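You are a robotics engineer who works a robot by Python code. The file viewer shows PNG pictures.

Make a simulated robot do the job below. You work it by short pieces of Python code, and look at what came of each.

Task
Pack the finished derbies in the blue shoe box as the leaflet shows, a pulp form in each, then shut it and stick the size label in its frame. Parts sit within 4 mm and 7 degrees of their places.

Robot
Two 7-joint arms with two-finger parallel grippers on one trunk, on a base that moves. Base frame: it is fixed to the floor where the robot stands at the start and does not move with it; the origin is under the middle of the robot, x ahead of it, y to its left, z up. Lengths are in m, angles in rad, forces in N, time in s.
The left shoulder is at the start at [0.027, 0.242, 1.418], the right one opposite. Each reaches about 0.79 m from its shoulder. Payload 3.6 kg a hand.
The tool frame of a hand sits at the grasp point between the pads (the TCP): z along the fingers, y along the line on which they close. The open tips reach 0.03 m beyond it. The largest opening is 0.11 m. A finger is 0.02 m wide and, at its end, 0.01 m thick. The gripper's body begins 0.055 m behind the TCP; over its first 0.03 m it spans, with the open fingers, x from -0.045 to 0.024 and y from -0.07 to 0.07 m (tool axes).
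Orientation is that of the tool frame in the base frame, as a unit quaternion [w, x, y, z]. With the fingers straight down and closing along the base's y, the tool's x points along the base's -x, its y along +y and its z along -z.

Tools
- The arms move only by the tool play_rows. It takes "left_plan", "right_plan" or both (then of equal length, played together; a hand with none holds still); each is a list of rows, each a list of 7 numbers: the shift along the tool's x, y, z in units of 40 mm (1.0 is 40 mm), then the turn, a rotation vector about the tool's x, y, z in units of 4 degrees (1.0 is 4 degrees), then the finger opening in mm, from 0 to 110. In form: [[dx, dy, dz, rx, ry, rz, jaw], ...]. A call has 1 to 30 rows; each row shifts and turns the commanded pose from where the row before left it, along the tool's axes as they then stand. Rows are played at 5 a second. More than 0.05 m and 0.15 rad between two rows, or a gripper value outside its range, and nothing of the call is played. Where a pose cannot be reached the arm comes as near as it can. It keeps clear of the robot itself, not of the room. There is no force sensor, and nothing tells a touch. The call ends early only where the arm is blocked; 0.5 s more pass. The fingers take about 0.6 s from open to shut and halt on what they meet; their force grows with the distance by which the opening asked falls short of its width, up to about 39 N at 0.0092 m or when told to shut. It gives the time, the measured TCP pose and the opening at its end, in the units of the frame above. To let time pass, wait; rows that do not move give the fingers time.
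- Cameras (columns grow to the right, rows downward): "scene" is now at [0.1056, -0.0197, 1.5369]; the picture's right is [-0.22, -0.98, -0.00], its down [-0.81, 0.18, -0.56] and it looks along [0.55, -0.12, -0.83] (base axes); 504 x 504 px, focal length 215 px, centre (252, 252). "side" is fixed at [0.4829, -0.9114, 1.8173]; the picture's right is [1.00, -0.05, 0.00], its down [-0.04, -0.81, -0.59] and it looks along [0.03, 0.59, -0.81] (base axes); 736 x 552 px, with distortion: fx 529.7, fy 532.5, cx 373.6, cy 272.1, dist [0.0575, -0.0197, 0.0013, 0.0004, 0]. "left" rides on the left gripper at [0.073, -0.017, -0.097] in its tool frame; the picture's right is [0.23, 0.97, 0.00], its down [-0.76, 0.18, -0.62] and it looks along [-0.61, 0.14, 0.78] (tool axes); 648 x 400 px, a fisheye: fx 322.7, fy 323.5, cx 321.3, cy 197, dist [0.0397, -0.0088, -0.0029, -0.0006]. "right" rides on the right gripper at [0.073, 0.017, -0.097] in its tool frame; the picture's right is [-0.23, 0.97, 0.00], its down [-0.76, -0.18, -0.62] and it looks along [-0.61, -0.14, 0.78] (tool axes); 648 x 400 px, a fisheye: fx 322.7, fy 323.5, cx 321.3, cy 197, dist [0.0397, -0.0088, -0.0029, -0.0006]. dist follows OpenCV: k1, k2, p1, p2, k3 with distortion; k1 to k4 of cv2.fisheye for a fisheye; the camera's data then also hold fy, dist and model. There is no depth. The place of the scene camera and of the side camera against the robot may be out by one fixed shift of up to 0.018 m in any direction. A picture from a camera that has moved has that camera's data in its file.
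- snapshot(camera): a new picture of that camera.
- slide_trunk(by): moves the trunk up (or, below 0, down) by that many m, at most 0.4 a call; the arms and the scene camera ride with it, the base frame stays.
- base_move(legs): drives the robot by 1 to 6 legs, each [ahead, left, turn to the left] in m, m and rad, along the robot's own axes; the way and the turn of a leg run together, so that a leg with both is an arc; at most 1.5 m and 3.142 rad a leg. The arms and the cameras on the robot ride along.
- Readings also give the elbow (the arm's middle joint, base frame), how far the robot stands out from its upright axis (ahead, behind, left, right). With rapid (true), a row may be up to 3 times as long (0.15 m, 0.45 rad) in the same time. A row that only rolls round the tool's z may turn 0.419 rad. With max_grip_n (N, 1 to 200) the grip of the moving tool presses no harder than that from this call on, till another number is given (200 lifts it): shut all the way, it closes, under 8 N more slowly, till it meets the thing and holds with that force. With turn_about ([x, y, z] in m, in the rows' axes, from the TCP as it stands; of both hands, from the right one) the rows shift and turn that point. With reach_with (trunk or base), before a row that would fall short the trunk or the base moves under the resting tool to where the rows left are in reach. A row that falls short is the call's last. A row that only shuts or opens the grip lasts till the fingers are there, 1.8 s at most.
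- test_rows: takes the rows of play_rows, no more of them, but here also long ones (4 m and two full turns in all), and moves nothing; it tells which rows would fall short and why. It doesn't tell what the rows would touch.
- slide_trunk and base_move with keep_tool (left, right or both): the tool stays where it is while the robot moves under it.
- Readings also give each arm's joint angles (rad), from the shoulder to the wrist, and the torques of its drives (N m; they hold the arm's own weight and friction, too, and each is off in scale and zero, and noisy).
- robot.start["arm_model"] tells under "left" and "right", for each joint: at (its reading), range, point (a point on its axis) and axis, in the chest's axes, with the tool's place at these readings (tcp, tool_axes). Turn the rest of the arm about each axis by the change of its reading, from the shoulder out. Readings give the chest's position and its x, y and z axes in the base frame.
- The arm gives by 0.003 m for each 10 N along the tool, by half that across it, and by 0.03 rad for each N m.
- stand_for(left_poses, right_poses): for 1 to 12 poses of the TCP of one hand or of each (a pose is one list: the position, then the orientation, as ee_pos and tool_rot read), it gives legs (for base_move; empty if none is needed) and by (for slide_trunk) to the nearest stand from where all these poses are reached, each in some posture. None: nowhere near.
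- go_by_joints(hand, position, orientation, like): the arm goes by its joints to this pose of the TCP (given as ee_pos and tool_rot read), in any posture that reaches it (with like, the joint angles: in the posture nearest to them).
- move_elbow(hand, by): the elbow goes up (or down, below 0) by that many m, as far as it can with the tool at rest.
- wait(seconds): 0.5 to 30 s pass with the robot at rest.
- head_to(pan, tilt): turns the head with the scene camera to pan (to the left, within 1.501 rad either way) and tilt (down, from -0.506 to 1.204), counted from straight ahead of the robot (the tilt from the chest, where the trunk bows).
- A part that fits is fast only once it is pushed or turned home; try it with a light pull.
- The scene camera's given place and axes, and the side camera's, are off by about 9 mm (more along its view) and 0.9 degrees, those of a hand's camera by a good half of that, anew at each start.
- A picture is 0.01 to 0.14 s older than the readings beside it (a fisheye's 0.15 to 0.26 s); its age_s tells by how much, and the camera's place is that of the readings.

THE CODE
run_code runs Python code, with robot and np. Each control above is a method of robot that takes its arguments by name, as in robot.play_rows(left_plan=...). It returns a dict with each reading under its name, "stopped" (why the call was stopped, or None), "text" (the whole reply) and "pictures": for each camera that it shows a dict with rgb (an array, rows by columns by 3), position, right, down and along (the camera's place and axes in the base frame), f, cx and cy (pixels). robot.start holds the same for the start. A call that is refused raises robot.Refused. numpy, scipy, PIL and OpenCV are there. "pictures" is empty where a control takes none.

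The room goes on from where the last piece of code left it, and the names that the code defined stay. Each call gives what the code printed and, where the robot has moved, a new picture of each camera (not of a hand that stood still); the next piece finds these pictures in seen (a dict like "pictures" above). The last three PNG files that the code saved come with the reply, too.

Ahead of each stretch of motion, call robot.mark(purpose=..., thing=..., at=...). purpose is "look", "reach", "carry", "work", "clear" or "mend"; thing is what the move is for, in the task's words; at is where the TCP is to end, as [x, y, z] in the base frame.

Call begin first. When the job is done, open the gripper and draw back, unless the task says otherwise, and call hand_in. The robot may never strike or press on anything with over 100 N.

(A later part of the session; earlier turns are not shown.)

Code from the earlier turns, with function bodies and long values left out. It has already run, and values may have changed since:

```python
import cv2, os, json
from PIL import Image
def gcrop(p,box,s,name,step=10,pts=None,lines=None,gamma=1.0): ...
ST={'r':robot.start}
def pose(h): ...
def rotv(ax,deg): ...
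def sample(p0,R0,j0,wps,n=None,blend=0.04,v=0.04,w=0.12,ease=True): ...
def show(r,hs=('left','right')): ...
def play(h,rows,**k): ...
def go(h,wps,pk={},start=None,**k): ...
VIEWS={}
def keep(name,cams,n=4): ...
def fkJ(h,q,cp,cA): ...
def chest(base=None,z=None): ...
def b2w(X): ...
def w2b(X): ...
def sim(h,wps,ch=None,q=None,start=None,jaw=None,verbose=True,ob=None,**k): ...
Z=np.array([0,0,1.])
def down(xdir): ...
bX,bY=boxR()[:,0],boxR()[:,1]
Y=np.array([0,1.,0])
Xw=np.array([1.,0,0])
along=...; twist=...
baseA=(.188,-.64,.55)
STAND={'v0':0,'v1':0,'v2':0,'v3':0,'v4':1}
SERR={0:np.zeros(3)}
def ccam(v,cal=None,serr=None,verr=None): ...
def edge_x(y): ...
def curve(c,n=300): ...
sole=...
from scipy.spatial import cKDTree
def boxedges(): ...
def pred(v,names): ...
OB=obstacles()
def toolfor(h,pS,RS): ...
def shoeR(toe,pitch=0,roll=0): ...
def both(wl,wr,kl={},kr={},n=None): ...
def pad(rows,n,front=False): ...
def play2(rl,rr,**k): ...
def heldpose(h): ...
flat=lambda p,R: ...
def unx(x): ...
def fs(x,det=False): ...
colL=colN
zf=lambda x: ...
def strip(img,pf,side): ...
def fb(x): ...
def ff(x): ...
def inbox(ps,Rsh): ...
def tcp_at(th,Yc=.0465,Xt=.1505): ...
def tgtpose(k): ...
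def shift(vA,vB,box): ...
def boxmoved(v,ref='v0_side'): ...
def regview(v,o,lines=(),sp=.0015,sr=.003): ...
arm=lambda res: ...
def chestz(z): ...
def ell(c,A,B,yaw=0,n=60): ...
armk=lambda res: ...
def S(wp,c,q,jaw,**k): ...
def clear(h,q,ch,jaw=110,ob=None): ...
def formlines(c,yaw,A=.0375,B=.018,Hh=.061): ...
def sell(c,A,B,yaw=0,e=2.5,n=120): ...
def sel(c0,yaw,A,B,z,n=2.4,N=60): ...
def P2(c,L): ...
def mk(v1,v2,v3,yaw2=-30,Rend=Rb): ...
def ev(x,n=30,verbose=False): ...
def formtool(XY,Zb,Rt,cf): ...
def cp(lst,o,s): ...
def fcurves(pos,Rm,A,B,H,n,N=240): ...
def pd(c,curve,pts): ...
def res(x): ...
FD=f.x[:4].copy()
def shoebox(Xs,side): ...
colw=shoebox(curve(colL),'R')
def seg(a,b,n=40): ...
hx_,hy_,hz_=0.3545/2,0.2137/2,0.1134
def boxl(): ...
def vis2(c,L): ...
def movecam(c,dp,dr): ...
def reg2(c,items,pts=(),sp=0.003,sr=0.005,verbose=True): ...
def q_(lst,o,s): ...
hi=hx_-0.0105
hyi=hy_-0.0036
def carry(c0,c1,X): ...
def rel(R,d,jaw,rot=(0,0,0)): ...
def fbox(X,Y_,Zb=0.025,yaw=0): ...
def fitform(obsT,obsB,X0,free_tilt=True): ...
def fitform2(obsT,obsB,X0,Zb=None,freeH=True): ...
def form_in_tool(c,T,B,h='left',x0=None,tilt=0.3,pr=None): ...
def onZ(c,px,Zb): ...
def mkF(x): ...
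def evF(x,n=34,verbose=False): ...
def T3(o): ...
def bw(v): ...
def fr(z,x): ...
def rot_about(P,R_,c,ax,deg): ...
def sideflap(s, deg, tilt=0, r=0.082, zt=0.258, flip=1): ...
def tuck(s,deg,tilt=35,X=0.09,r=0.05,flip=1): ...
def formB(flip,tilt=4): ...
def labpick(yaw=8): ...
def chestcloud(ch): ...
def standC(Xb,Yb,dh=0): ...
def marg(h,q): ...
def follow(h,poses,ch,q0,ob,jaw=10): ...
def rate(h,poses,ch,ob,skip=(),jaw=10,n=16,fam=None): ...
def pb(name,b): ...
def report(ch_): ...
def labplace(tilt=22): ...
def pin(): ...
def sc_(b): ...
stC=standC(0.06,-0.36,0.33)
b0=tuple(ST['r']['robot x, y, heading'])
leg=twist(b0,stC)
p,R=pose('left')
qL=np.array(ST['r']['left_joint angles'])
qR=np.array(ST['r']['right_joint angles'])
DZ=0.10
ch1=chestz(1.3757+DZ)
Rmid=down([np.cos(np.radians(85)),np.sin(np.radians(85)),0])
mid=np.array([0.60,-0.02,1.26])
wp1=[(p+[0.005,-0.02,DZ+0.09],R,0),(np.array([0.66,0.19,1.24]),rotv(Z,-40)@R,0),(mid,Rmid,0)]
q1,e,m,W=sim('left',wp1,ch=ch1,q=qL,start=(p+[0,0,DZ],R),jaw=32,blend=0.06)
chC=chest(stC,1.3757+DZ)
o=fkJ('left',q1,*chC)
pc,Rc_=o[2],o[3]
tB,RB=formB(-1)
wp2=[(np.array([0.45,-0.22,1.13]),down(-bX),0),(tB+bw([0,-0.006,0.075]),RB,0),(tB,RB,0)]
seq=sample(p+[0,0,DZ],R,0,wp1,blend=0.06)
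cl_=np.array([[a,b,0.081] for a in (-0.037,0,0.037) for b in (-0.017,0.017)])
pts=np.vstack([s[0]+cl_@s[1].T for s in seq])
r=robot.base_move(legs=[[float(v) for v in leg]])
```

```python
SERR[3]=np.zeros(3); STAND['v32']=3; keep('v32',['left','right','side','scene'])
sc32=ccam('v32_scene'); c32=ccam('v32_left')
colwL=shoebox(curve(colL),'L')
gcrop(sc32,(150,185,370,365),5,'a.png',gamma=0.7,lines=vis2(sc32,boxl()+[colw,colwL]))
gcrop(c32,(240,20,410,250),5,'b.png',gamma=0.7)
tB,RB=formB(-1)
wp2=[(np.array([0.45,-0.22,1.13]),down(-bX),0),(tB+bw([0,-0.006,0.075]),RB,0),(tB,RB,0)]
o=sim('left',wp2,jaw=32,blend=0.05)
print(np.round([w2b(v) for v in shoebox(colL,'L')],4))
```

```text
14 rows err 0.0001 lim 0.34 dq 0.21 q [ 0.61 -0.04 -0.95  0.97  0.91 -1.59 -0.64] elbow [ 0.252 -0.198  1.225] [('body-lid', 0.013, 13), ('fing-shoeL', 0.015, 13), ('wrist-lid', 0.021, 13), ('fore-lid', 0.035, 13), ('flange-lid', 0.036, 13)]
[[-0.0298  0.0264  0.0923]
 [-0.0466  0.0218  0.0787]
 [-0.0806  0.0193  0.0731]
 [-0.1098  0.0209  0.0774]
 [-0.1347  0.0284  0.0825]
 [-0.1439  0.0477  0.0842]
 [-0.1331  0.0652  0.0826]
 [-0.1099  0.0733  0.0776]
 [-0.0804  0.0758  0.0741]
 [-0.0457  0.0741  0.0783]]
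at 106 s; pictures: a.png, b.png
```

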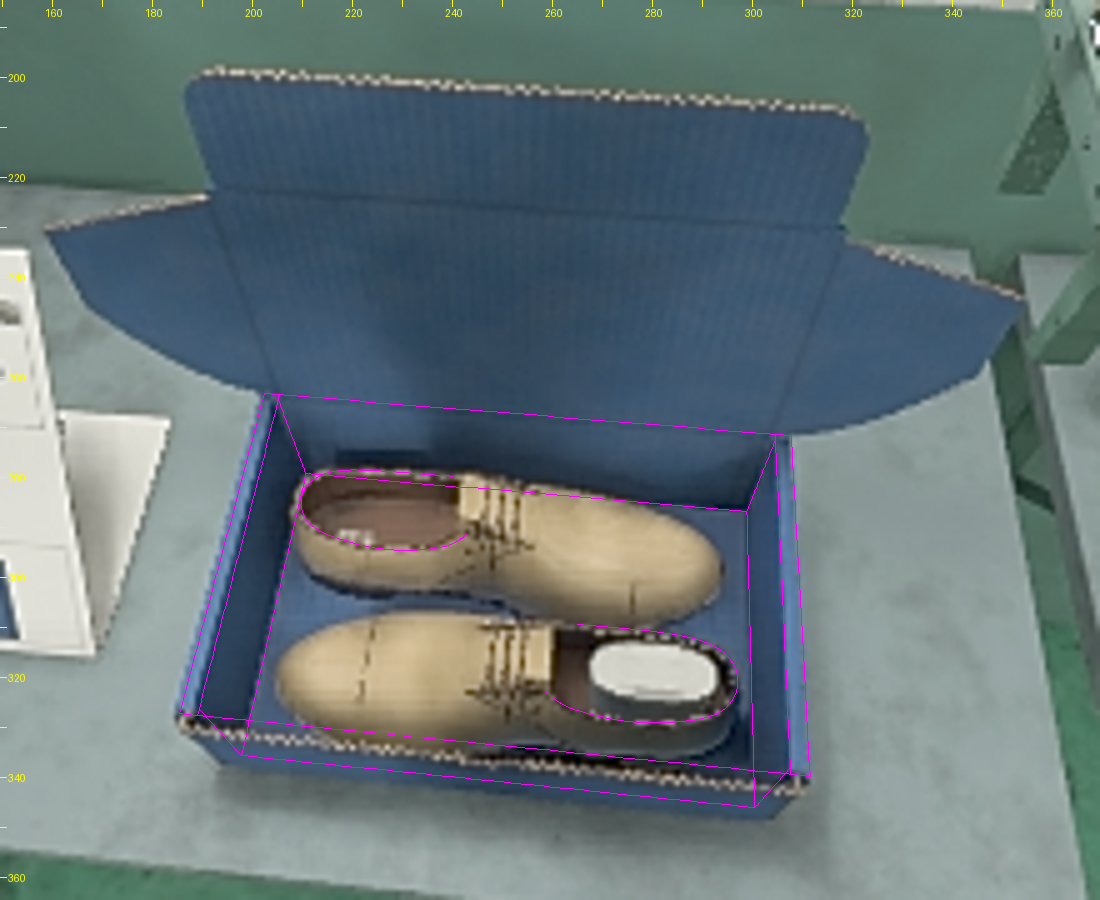

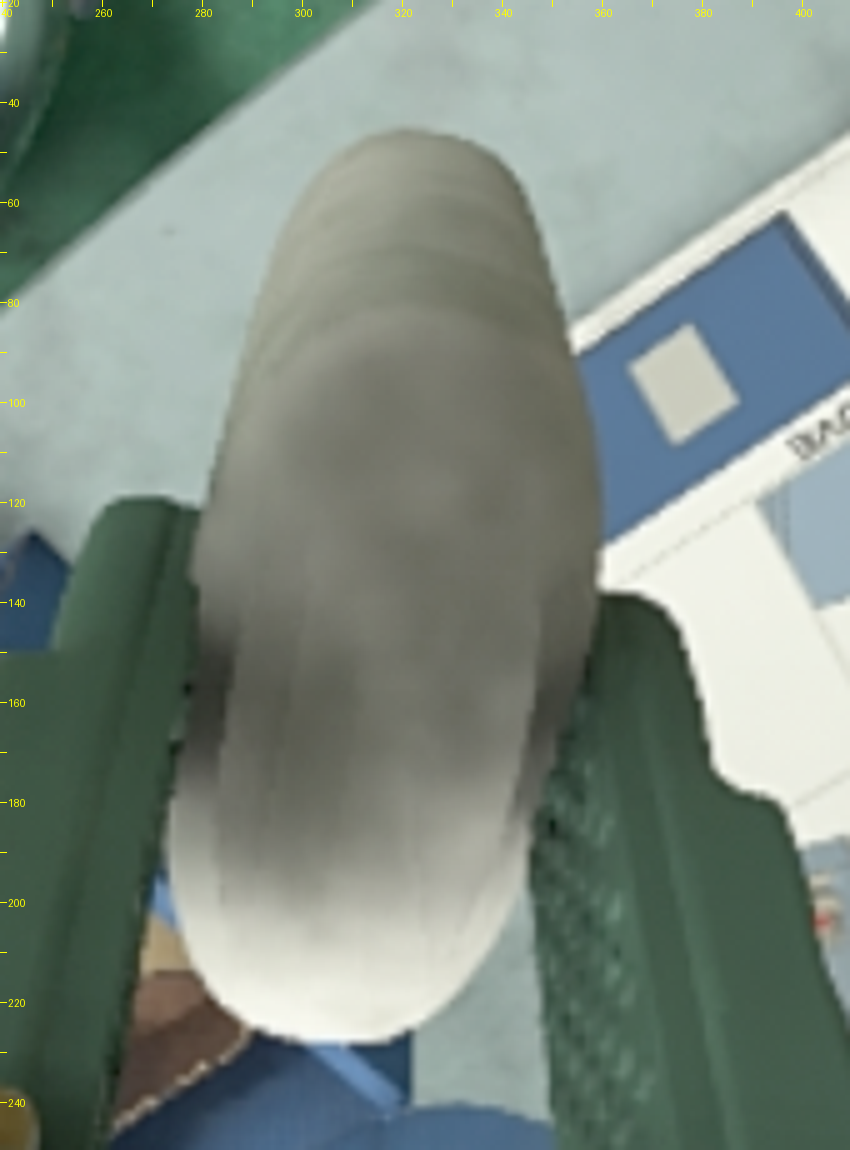

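```python
T32=q_([(410,303),(490,320),(560,365),(600,470),(597,600),(520,880),(470,965),(410,1027),(340,1045),(260,1032),(205,985),(170,890),(170,820),(195,550),(265,400),(330,328)],(240,20),5)
B32=q_([(290,215),(345,150),(410,128),(480,145),(525,190)],(240,20),5)
x32=form_in_tool(c32,T32,B32,x0=(0,0,0.08),tilt=0.02)
cf=np.array([x32[0],0.0003,x32[2]])
tB=b2w(np.array([-0.0947,0.0478,0.027]))-RB@cf
hov=tB+bw([0,-0.003,0.072])
wp2=[(np.array([0.45,-0.22,1.13]),down(-bX),0),(hov,RB,0)]
robot.mark(purpose='carry',thing='pulp form',at=[float(v) for v in tB])
r=go('left',wp2,blend=0.06,v=0.038)
print(hov,pose('left')[0]-hov)
```

```text
in tool [-0.0027  0.0017  0.081   2.6358  0.3281  0.0732] 0.4970335952896984
t 109.3 stopped: None base [0.1464, -0.4752, 0.442] chest [0.1514, -0.4738, 1.4718]
left [0.5278, -0.2756, 1.0293] [0.023, 0.667, 0.744, 0.026] open 0.0304 elbow [0.248, -0.1652, 1.2304] q [0.648, 0.066, -0.983, 1.281, 1.126, -1.894, -0.407] tq [13.9, -2.82, 3.87, 5.07, -0.04, 0.06, -0.01]
[ 0.5289 -0.2748  1.0311] [-0.0011 -0.0008 -0.0018]
at 109 s; pictures: scene, left, side
```

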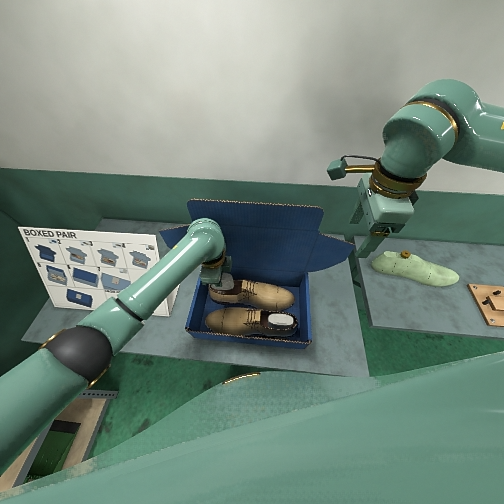

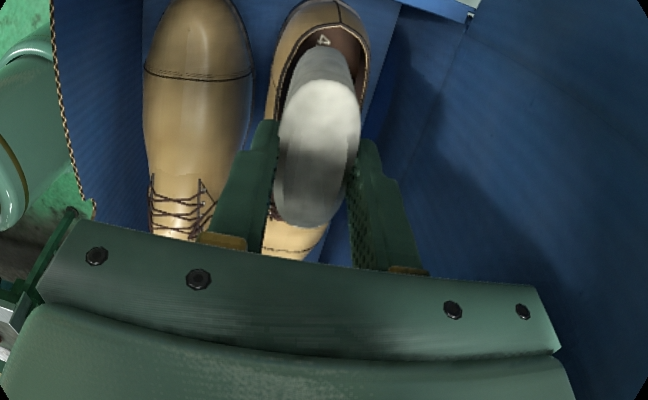

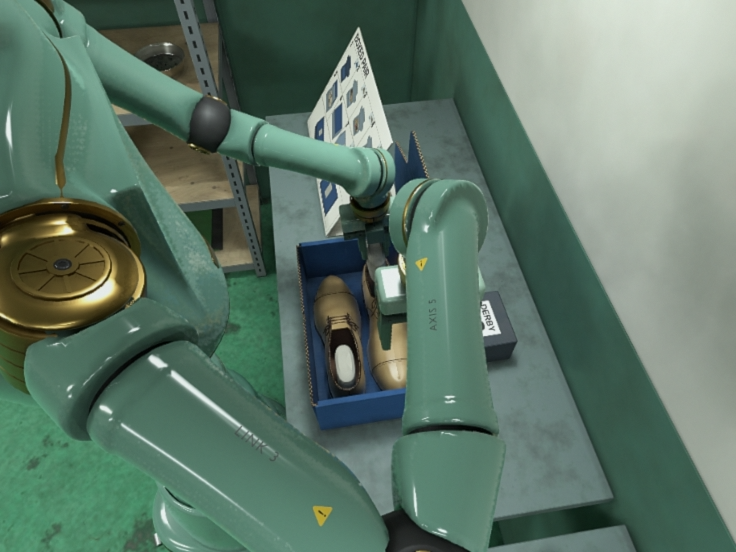

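```python
STAND['v33']=3; keep('v33',['left','side','scene'])
c33=ccam('v33_left')
gcrop(c33,(255,0,400,240),5,'a.png',gamma=0.6,lines=vis2(c33,[colwL]))
gcrop(c33,(330,0,500,170),6,'b.png',gamma=0.5,lines=vis2(c33,boxl()))
sc=ccam('v33_scene'); gcrop(sc,(190,250,260,310),14,'c.png',gamma=0.7,lines=vis2(sc,[colwL]))
```

```text
at 109 s; pictures: a.png, b.png, c.png
```

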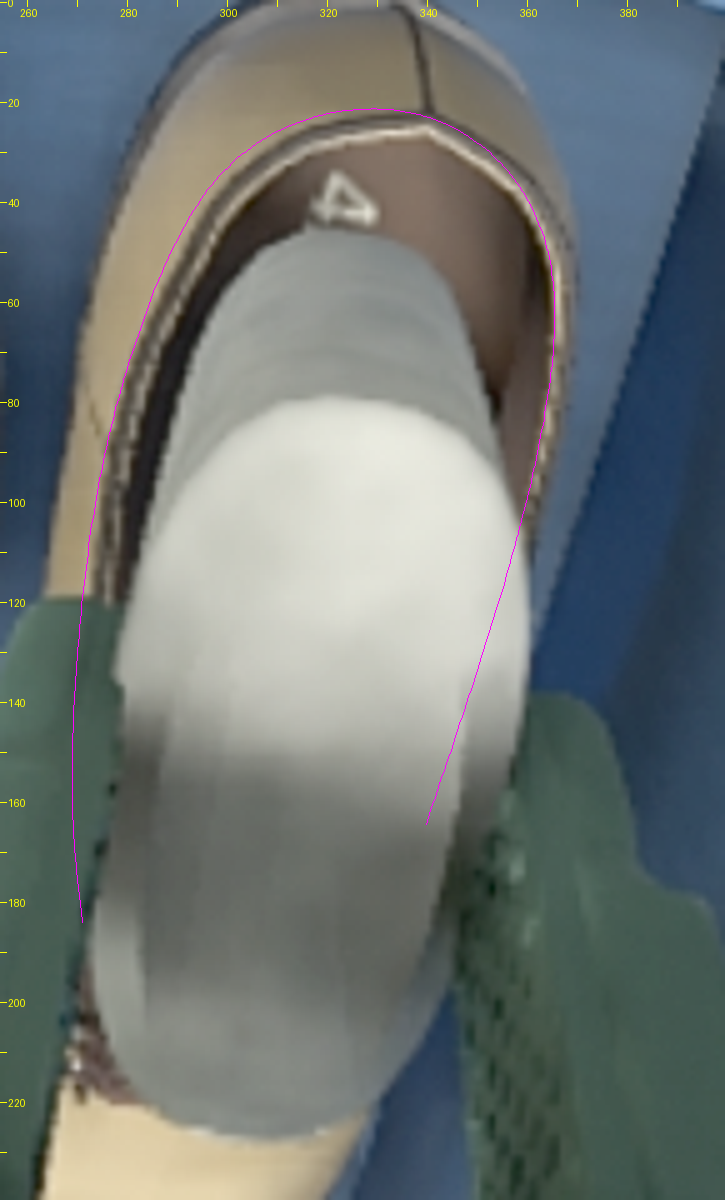

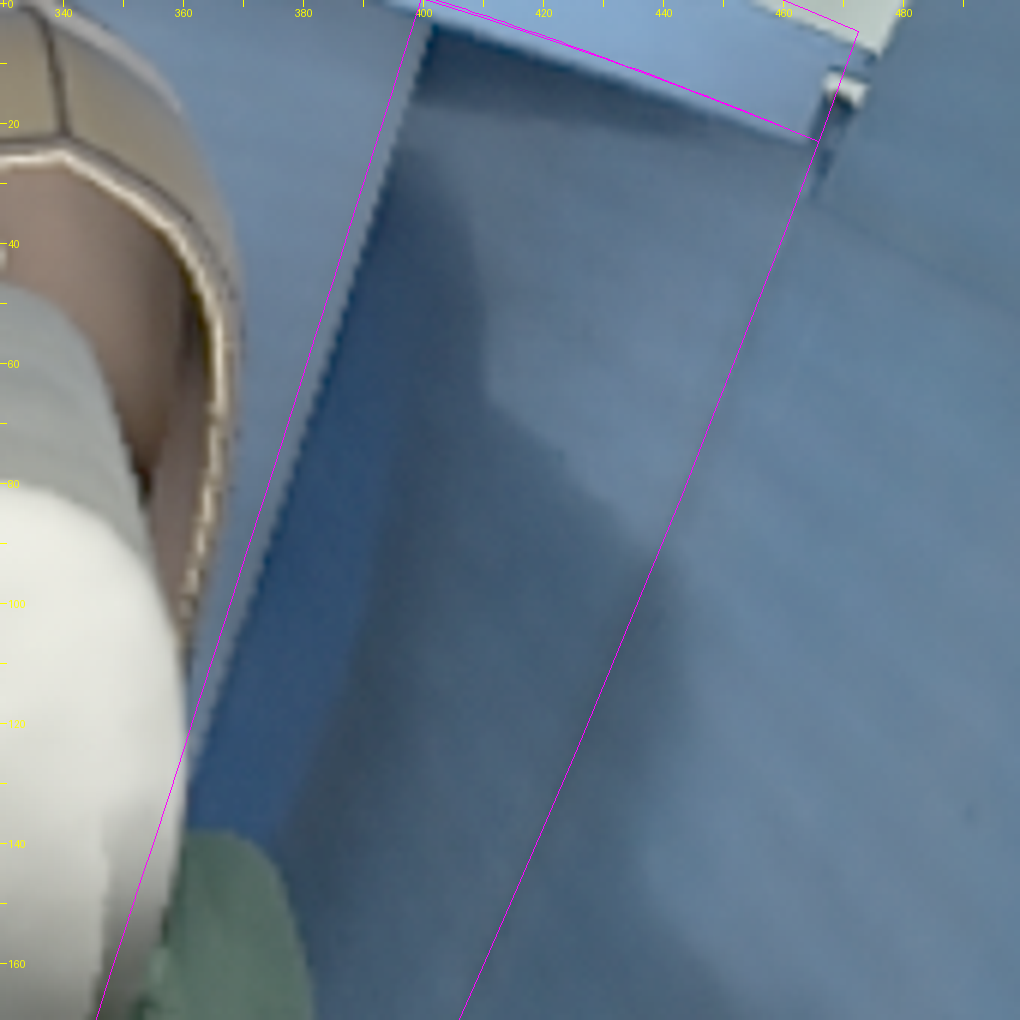

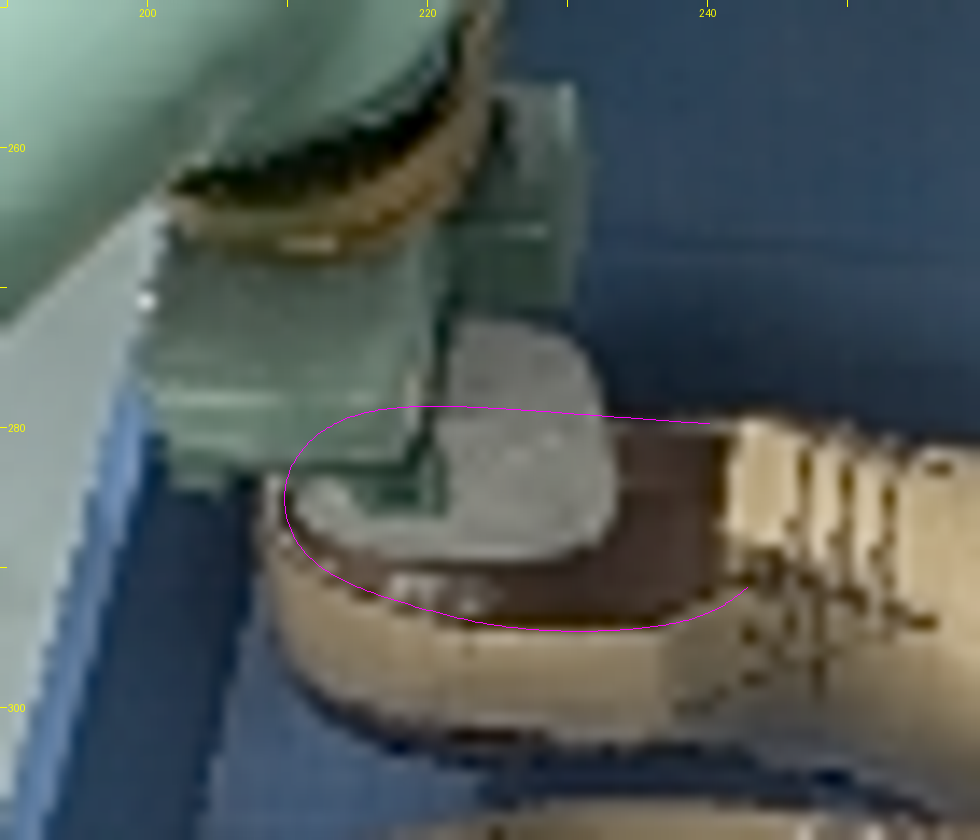

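```python
items=[(seg((-hi,hyi,0.003),(hi,hyi,0.003)),q_([(430,35),(355,265),(280,500),(200,750)],(330,0),6)),
(seg((-hi,-hy_,hz_),(-hi,hy_,hz_)),q_([(385,5),(500,40),(650,90),(800,143)],(330,0),6)),
(seg((-hx_,-hy_,hz_),(-hx_,hy_,hz_)),q_([(755,3),(810,27),(870,52)],(330,0),6))]
colp=q_([(100,580),(112,440),(152,310),(215,200),(300,138),(400,118),(480,150),(540,200),(566,300),(560,420),(538,520)],(255,0),5)
c33r,x33=reg2(c33,items+[(colwL,colp)])
T33=q_([(340,395),(420,408),(485,455),(527,580),(525,690),(450,980),(400,1065),(345,1118),(270,1140),(190,1127),(125,1080),(92,990),(95,900),(118,650),(175,495),(250,420)],(255,0),5)
B33=q_([(215,300),(270,248),(335,228),(405,243),(450,290)],(255,0),5)
x33t=form_in_tool(c33,T33,B33,x0=(0,0,0.08),tilt=0.02)
p,R=pose('left')
for cc_ in (c33,c33r):
    Rm=R@np.diag([-1.,1,-1])@rotv(Z,x33t[3])@rotv(Y,x33t[4])@rotv(Xw,x33t[5])
    t,b=fcurves(p+R@x33t[:3],Rm,*FD); bb=carry(c33,cc_,b)
    print(np.round([w2b(v) for v in bb[[0,60,120,180]]],4),np.round(w2b(carry(c33,cc_,p+R@x33t[:3])),4))
```

```text
dp(box) [-0.0016 -0.0005 -0.0019] dr [-0.28  0.26  0.18] res [-0.1  0.1 -0.1 -0.5  0.9  0.6  0.1 -0.7  0.4  0.6  0.4  1.3 -1.4 -1.6
 -0.7  0.  -0.8  0.2 -1.4 -0.2 -0.6 -0.6]
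in tool [-0.0023  0.0004  0.0799  3.311  -0.175  -0.1284] 0.4567044310058486
[[-0.0571  0.0456  0.0986]
 [-0.0962  0.0603  0.0994]
 [-0.1318  0.041   0.098 ]
 [-0.0916  0.027   0.0972]] [-0.0945  0.0436  0.0983]
[[-0.058   0.0446  0.097 ]
 [-0.0972  0.0591  0.0976]
 [-0.1326  0.0397  0.0961]
 [-0.0924  0.0258  0.0956]] [-0.0954  0.0425  0.0966]
at 109 s; pictures: none, as the robot has not moved
```

```python
p,R=pose('left'); fcw=p+R@x33t[:3]
P1,R1=rot_about(p,R,fcw,Z,-3.2)
tgt=P1+bw([0.0003,0.0047,-0.068])
wp=[(P1+bw([0.0003,0.004,-0.02]),R1,0),(tgt,R1,0)]
sim('left',wp,jaw=32)
robot.mark(purpose='carry',thing='pulp form',at=[float(v) for v in tgt])
r=go('left',wp,v=0.015,blend=0.01); print(pose('left')[0]-tgt)
```

```text
4 rows err 0.0000 lim 0.40 dq 0.12 q [ 0.65 -0.   -1.05  0.98  0.99 -1.57 -0.66] elbow [ 0.256 -0.186  1.231] [('body-lid', 0.011, 3), ('fing-shoeL', 0.016, 3), ('wrist-lid', 0.021, 3), ('fore-lid', 0.035, 3), ('flange-lid', 0.035, 3)]
t 111.0 stopped: None base [0.1464, -0.4752, 0.442] chest [0.1514, -0.4738, 1.4718]
left [0.5319, -0.2749, 0.9619] [0.023, 0.686, 0.727, 0.026] open 0.0304 elbow [0.2545, -0.1856, 1.2332] q [0.646, 0.003, -1.047, 0.997, 0.983, -1.571, -0.653] tq [13.56, -3.23, 3.4, 4.8, -0.1, 0.08, 0.0]
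[-0.0007  0.0001  0.0006]
at 111 s; pictures: scene, left, side
```

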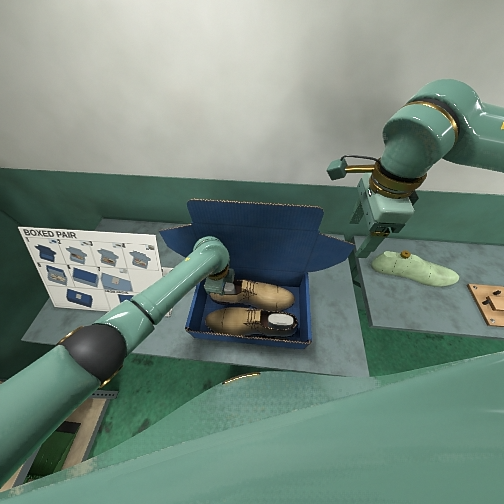

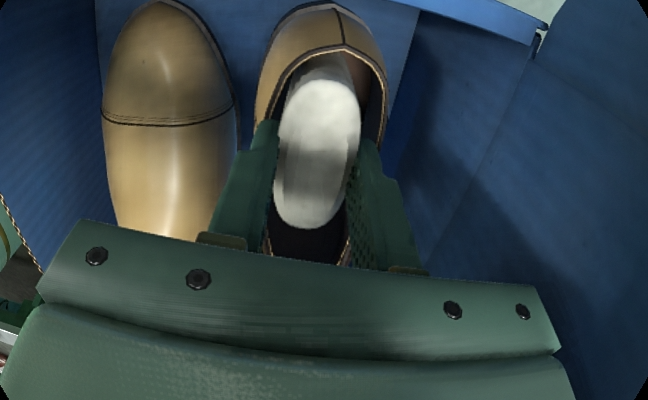

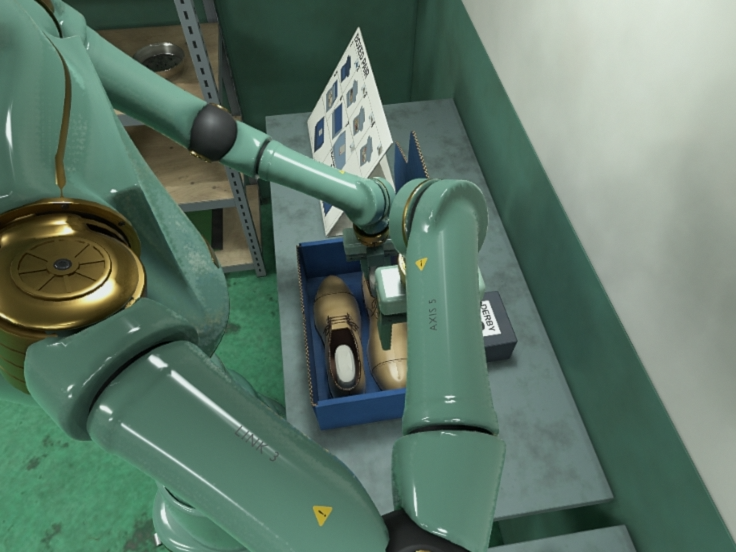

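```python
STAND['v34']=3; keep('v34',['left','side','scene'])
c34=ccam('v34_left')
gcrop(c34,(240,30,410,275),4.6,'a.png',gamma=0.6,lines=vis2(c34,[colwL]))
gcrop(c34,(370,0,560,180),5.5,'b.png',gamma=0.5,lines=vis2(c34,boxl()))
```

```text
at 111 s; pictures: a.png, b.png
```

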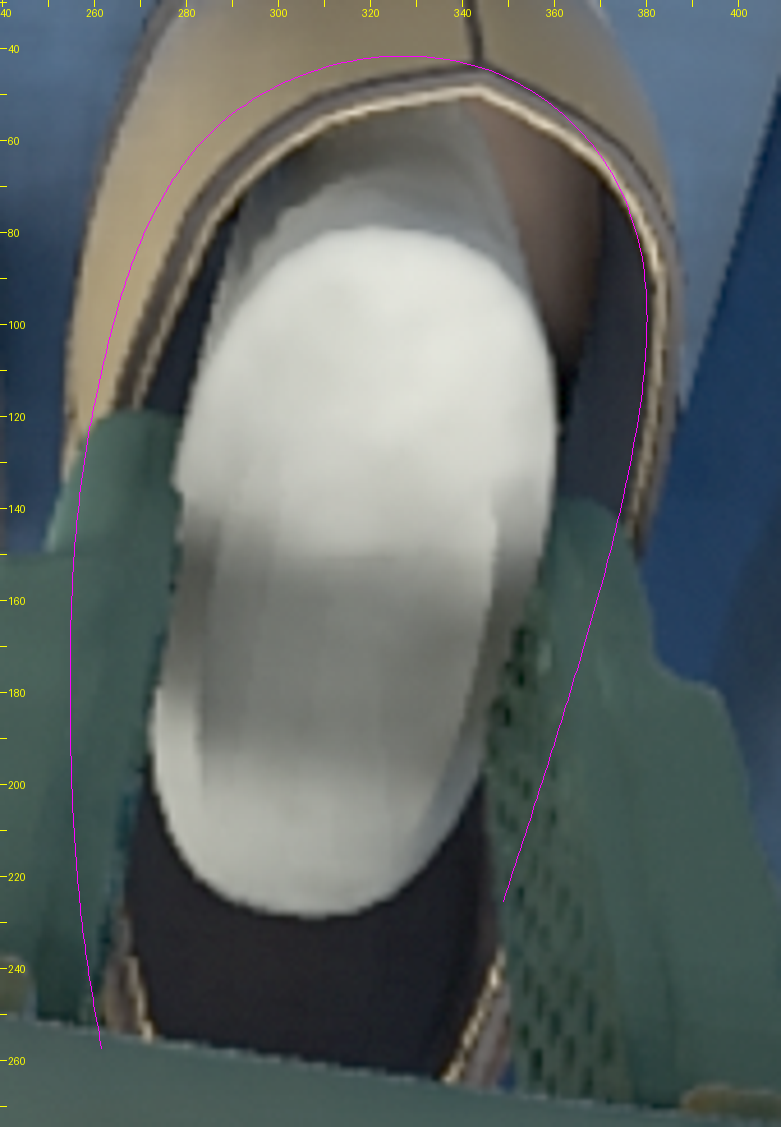

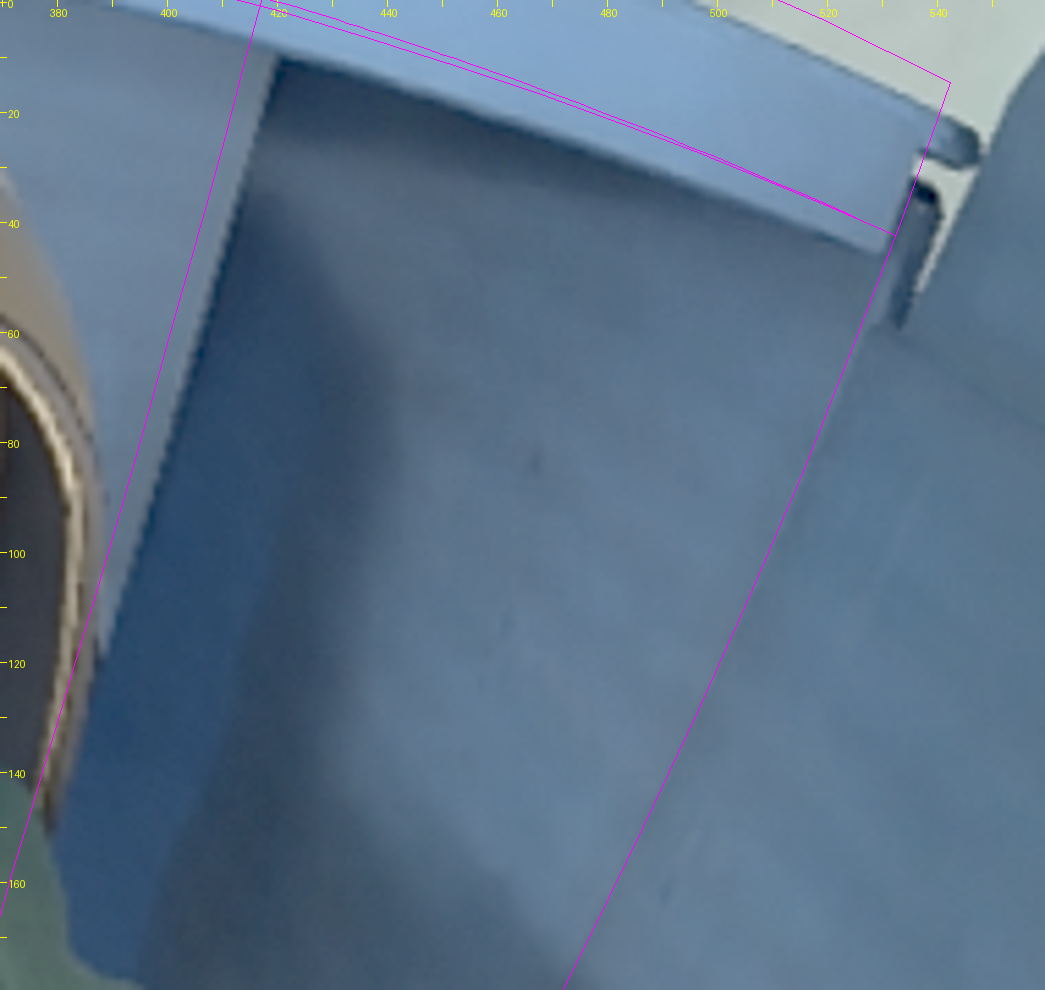

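```python
items=[(seg((-hi,hyi,0.003),(hi,hyi,0.003)),q_([(276,62),(222,260),(165,460),(110,650)],(370,0),5.5)),
(seg((-hi,-hy_,hz_),(-hi,hy_,hz_)),q_([(110,5),(280,55),(560,140),(875,253)],(370,0),5.5)),
(seg((-hx_,-hy_,hz_),(-hx_,hy_,hz_)),q_([(700,3),(810,52),(930,112)],(370,0),5.5))]
colp=q_([(125,395),(165,285),(215,195),(300,115),(400,82),(480,72),(590,135),(645,205),(670,300),(660,420),(640,520),(118,1000),(490,1010)],(240,30),4.6)
c34r,x34=reg2(c34,items+[(colwL,colp)])
T34=q_([(375,226),(450,238),(520,280),(557,400),(552,520),(480,780),(440,850),(390,900),(315,917),(240,905),(185,865),(153,760),(153,680),(176,460),(215,330),(290,252)],(240,30),4.6)
p,R=pose('left')
x34t=form_in_tool(c34,T34,B33,x0=(0,0,0.08),tilt=0.02)
for cc_ in (c34,c34r):
    Rm=R@np.diag([-1.,1,-1])@rotv(Z,x34t[3])@rotv(Y,x34t[4])@rotv(Xw,x34t[5])
    t,b=fcurves(p+R@x34t[:3],Rm,*FD); bb=carry(c34,cc_,b)
    print(np.round([w2b(v) for v in bb[[0,60,120,180]]],4),np.round(w2b(carry(c34,cc_,p+R@x34t[:3])),4))
print(onZ(c34r,q_([(478,90)],(240,30),4.6),0.084), onZ(c34r,T34[:1],0.090))
```

```text
dp(box) [ 0.0016 -0.0029 -0.0034] dr [1.58 0.2  0.99] res [ 1.1  0.6  0.2 -0.3  1.9  2.2  0.7 -2.1  1.4  1.1  1.   0.8  1.2  0.3
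 -2.2 -3.3 -6.  -3.  -1.9 -0.   2.1  2.3  6.7 12.6]
in tool [-0.0026  0.0025  0.0777  3.5577 -0.4409  0.2453] 0.49290387050809
[[-0.0567  0.0498  0.0335]
 [-0.0951  0.0663  0.0344]
 [-0.1315  0.0487  0.0327]
 [-0.092   0.0328  0.0319]] [-0.0941  0.0495  0.0332]
[[-0.0604  0.0487  0.0271]
 [-0.099   0.0645  0.029 ]
 [-0.1351  0.0463  0.0284]
 [-0.0954  0.0311  0.0265]] [-0.0977  0.0478  0.0278]
[[-0.1447  0.0462  0.084 ]] [[-0.1335  0.0394  0.09  ]]
at 111 s; pictures: none, as the robot has not moved
```

```python
p,R=pose('left')
robot.mark(purpose='clear',thing='pulp form',at=[float(v) for v in p+bw([0,-0.01,0.10])])
up=-R[:,2]
rows=[rel(R,[0,0,-0.0008],0),rel(R,[0,0,0],41),rel(R,up*0.012,41),rel(R,up*0.03,41),rel(R,up*0.035-0.003*bY,41),rel(R,up*0.02-0.004*bY,41)]
r=play('left',rows)
```

```text
t 112.9 stopped: None base [0.1464, -0.4752, 0.442] chest [0.1515, -0.4738, 1.4718]
left [0.5169, -0.275, 1.0573] [0.024, 0.686, 0.726, 0.028] open 0.041 elbow [0.2409, -0.1543, 1.2283] q [0.637, 0.099, -0.962, 1.419, 1.204, -2.033, -0.353] tq [14.16, -3.1, 4.52, 5.06, 0.07, -0.05, 0.0]
at 113 s; pictures: scene, left, side
```

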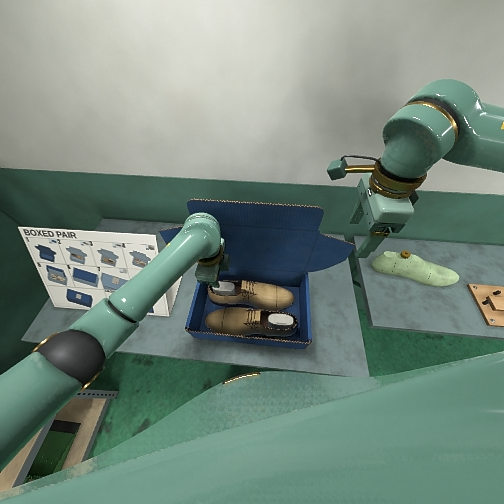

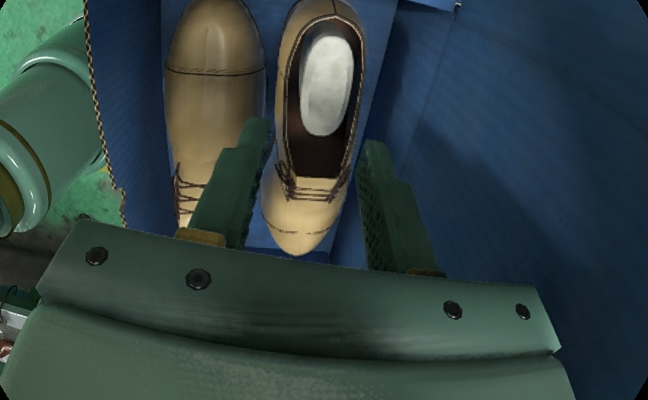

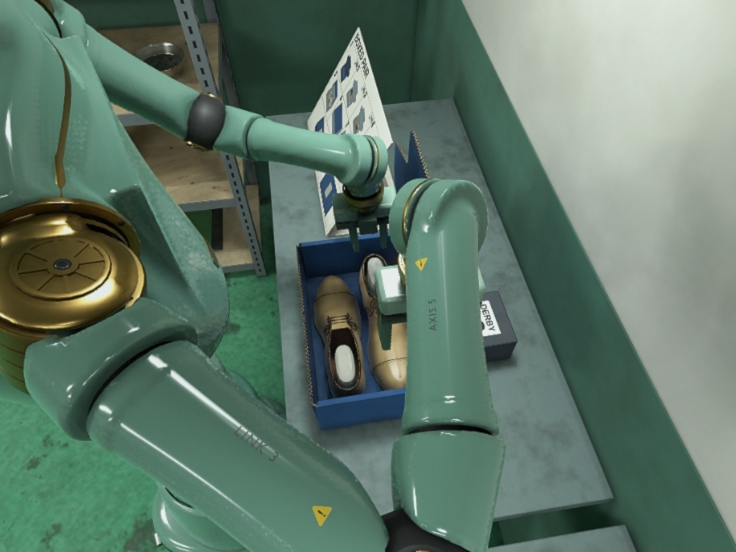

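```python
STAND['v35']=3; keep('v35',['left','side','scene'])
c35=ccam('v35_left'); s35=ccam('v35_side')
tL_,bL_=fbox(-0.0947,0.0478,Zb=0.028)
gcrop(c35,(265,0,385,190),6,'a.png',gamma=0.6,lines=vis2(c35,[colwL,tL_]))
gcrop(s35,(355,245,400,300),16,'b.png',gamma=0.7,lines=vis2(s35,[colwL,tL_]))
```

```text
at 113 s; pictures: a.png, b.png
```

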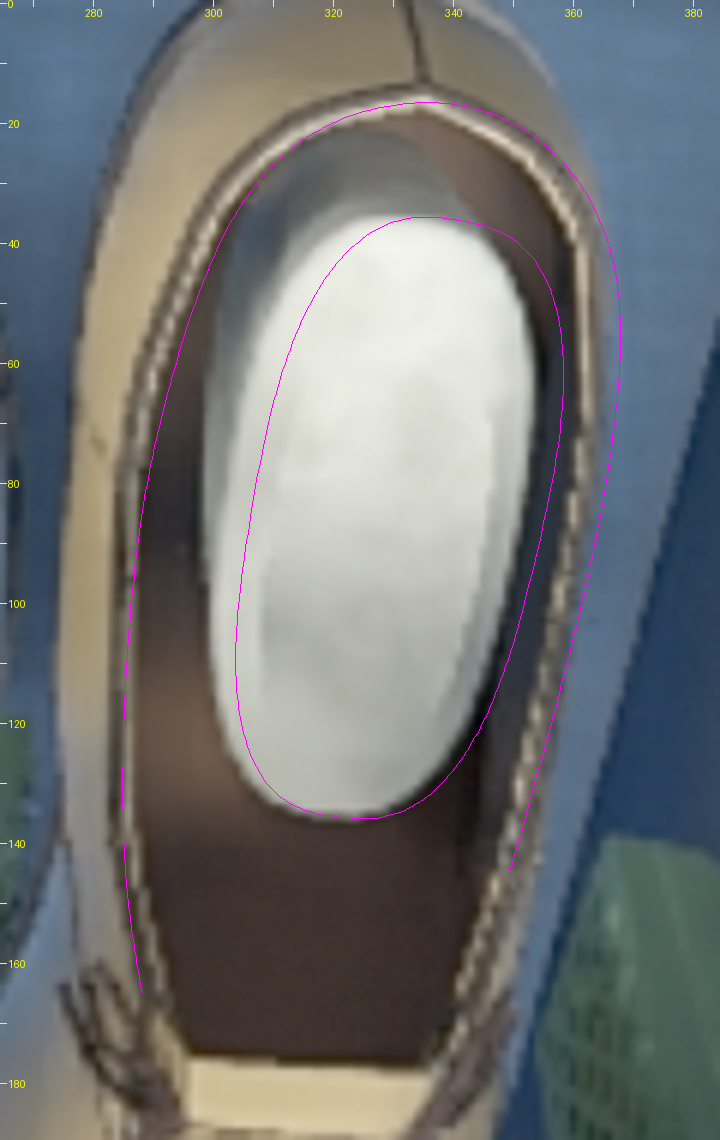

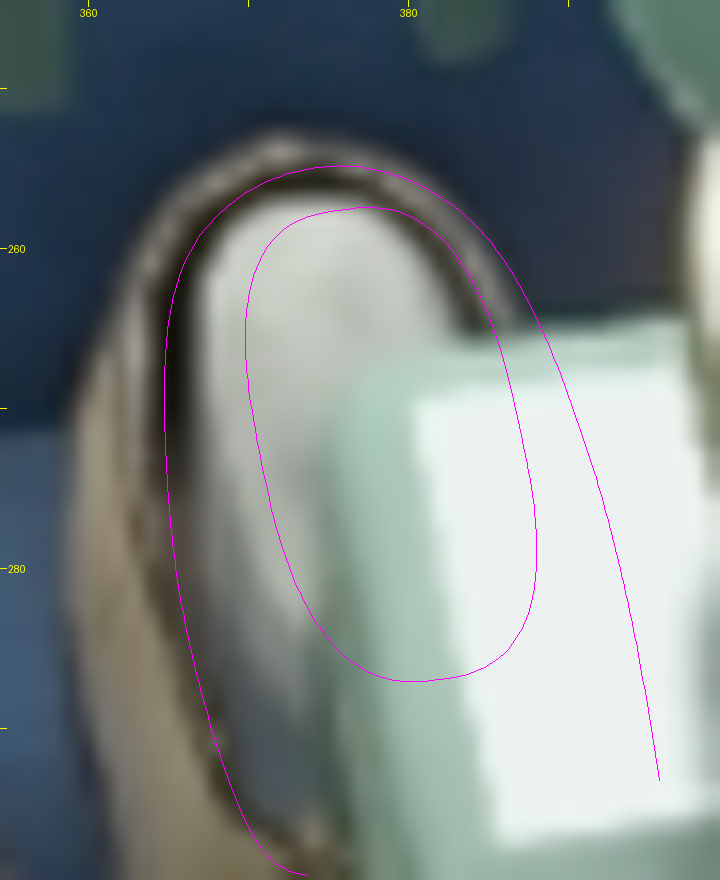

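```python
def sbs(vs,box,s,name,gamma=0.7,lines=None):
    ims=[]
    for v in vs:
        c=ccam(v); gcrop(c,box,s,'tmp.png',gamma=gamma,lines=vis2(c,lines) if lines is not None else None); ims.append(np.array(Image.open('tmp.png')))
    Image.fromarray(np.hstack(ims)).save(name)
sbs(['v31_side','v34_side','v35_side'],(352,245,412,400),7,'a.png',lines=[colwL])
sbs(['v32_scene','v35_scene'],(195,265,305,345),7,'b.png',lines=[colwL,colw])
gcrop(c35,(140,0,470,270),4,'c.png',gamma=0.6,lines=vis2(c35,boxl()+[shoebox(sole,'L'),shoebox(sole,'R')]))
```

```text
at 113 s; pictures: tmp.png, b.png, c.png
```

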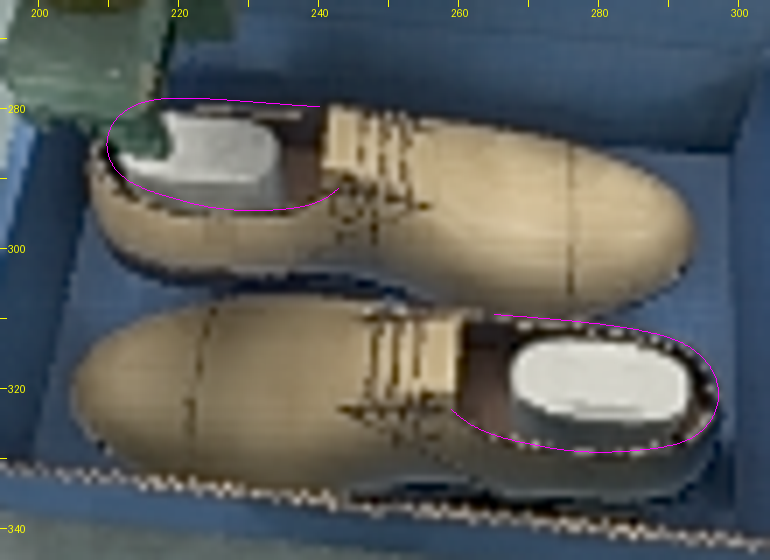

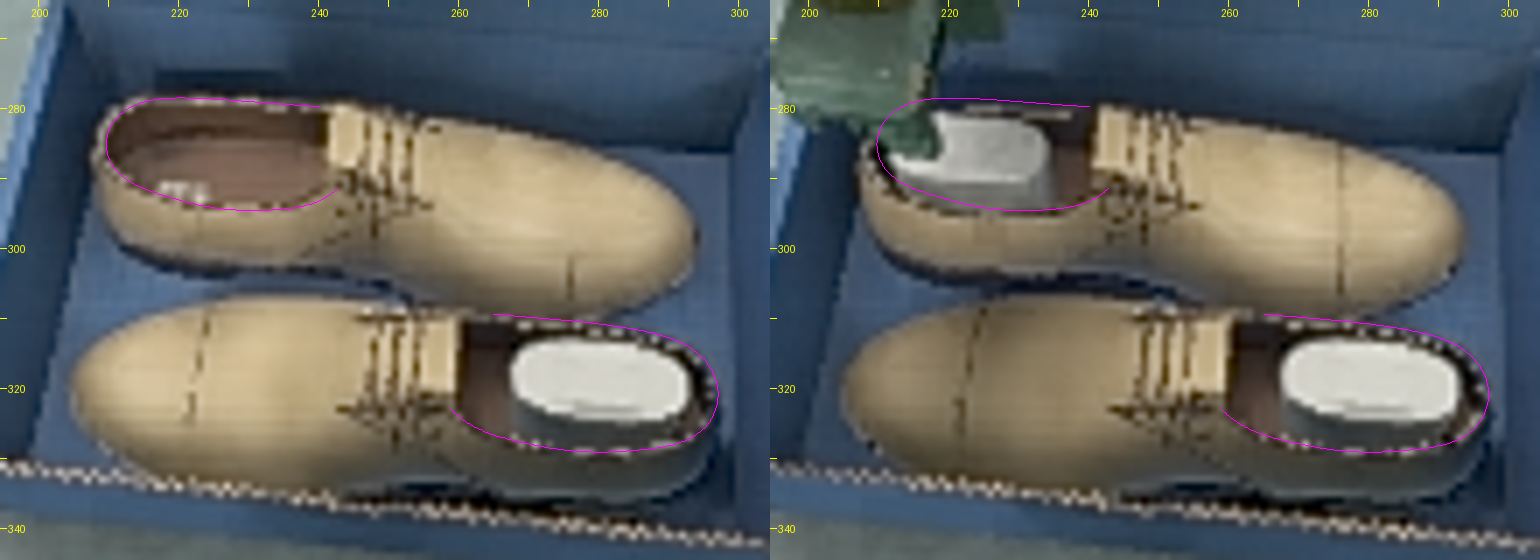

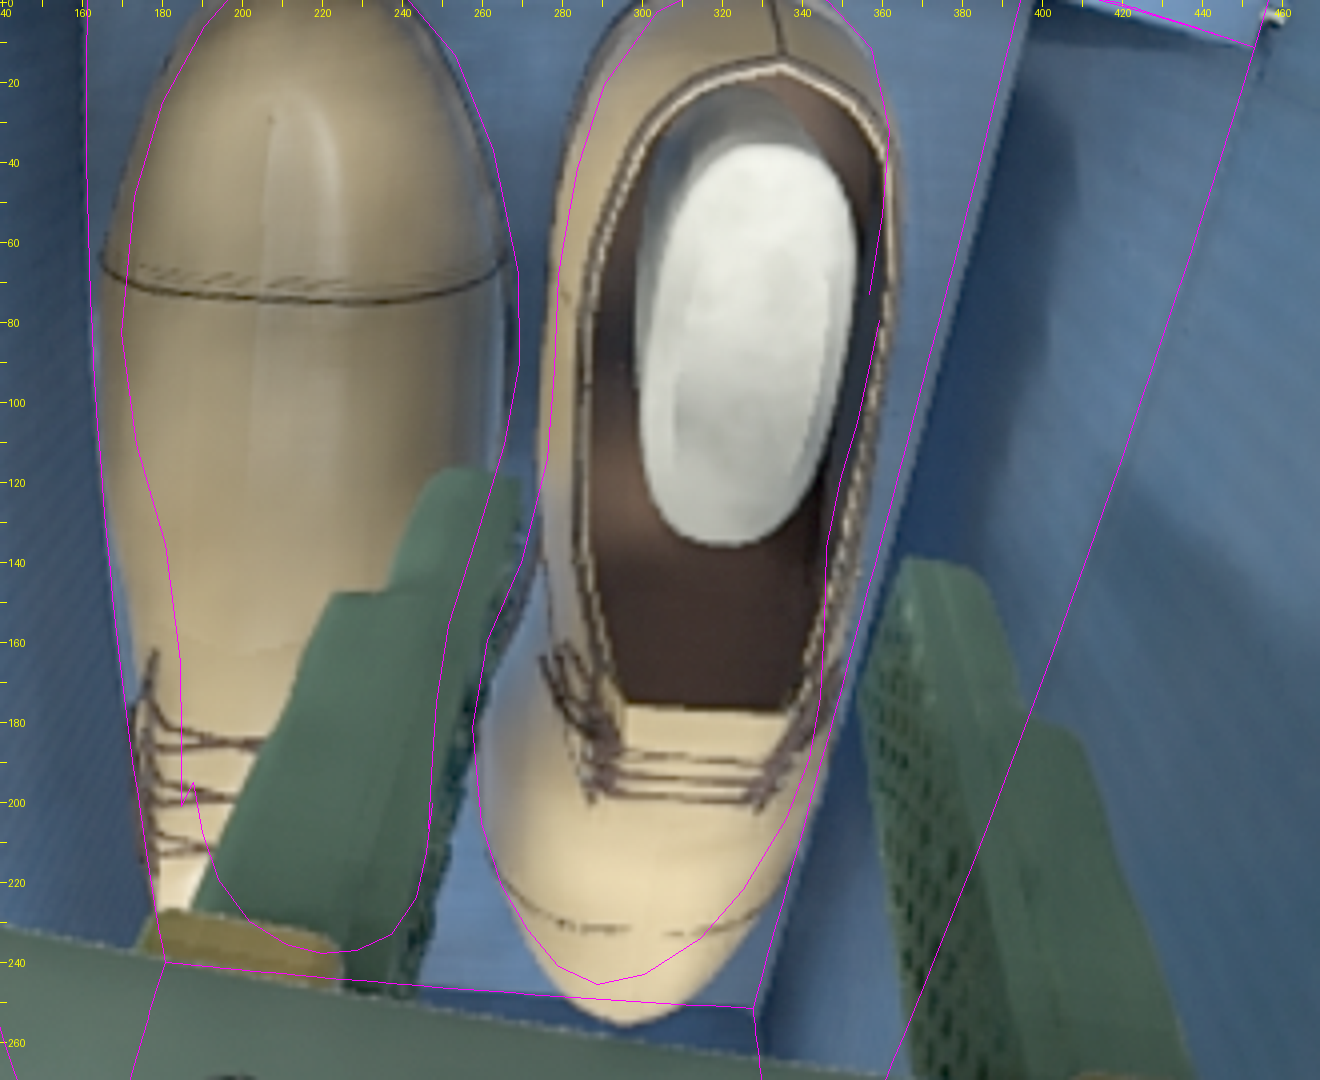

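View a.png

```text
The path a.png is not an absolute path, it should start with `/`. Maybe you meant /a.png?
```

```python
print(os.getcwd())
def sbs(vs,box,s,name,gamma=0.7,lines=None):
    ims=[]
    for v in vs:
        c=ccam(v); gcrop(c,box,s,name,gamma=gamma,lines=vis2(c,lines) if lines is not None else None); ims.append(np.array(Image.open(name)))
    Image.fromarray(np.hstack(ims)).save(name)
sbs(['v31_side','v34_side','v35_side'],(352,245,412,400),7,'a.png',lines=[colwL])
def match(v0,v1,box,rad=5,mask=None):
    a=VIEWS[v0]['rgb'].astype(np.float32); b=VIEWS[v1]['rgb'].astype(np.float32)
    f=lambda im: np.log(im[...,0]+12)-np.log(im[...,2]+12)+0.3*np.log(im.mean(-1)+12)
    a=f(a);b=f(b); x0,y0,x1,y1=box; best=None
    A=a[y0:y1,x0:x1]; A=A-A.mean()
    yy,xx=np.mgrid[y0:y1,x0:x1].astype(np.float32)
    for st,rr in ((0.5,rad),(0.1,0.5)):
        c0=(0,0) if best is None else best[1]
        for dx in c0[0]+np.arange(-rr,rr+1e-6,st):
            for dy in c0[1]+np.arange(-rr,rr+1e-6,st):
                B=cv2.remap(b,(xx+dx).astype(np.float32),(yy+dy).astype(np.float32),cv2.INTER_CUBIC); B=B-B.mean()
                s=(A*B).sum()/np.sqrt((A*A).sum()*(B*B).sum())
                if best is None or s>best[0]: best=(s,(dx,dy))
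    return np.round(best[1],2),round(float(best[0]),3)
for nm,bx in (('heel edge',(356,268,366,296)),('mid',(360,296,372,325)),('ball',(364,345,378,385)),('toe',(378,375,402,394)),('front shoe',(310,275,350,320)),('box',(295,236,340,256))):
    print(nm,match('v31_side','v34_side',bx),match('v31_side','v35_side',bx))
for nm,bx in (('heel',(206,296,236,306)),('tongue',(238,278,258,300)),('toe',(270,285,297,308)),('front',(203,306,260,330))):
    print(nm,match('v32_scene','v35_scene',bx,rad=3))
```

```text
/workdir/runs/start0
heel edge (array([-0.7,  0.2]), 0.955) (array([-2.7, -1.1]), 0.974)
mid (array([-0.3, -0. ]), 0.983) (array([-0.9,  1.9]), 0.959)
ball (array([0., 0.]), 1.0) (array([-0. , -1.2]), 0.997)
toe (array([-0.1, -0. ]), 1.0) (array([ 1.3, -0.2]), 0.998)
front shoe (array([-0.1,  0.5]), 0.977) (array([-0. ,  0.2]), 0.99)
box (array([-0.2,  0.1]), 0.996) (array([-0.2,  0.1]), 0.997)
heel (array([-0.4,  1.4]), 0.97)
tongue (array([0.4, 0.5]), 0.935)
toe (array([-0.2, -0.3]), 0.994)
front (array([0.2, 0.1]), 0.979)
at 113 s; pictures: a.png
```

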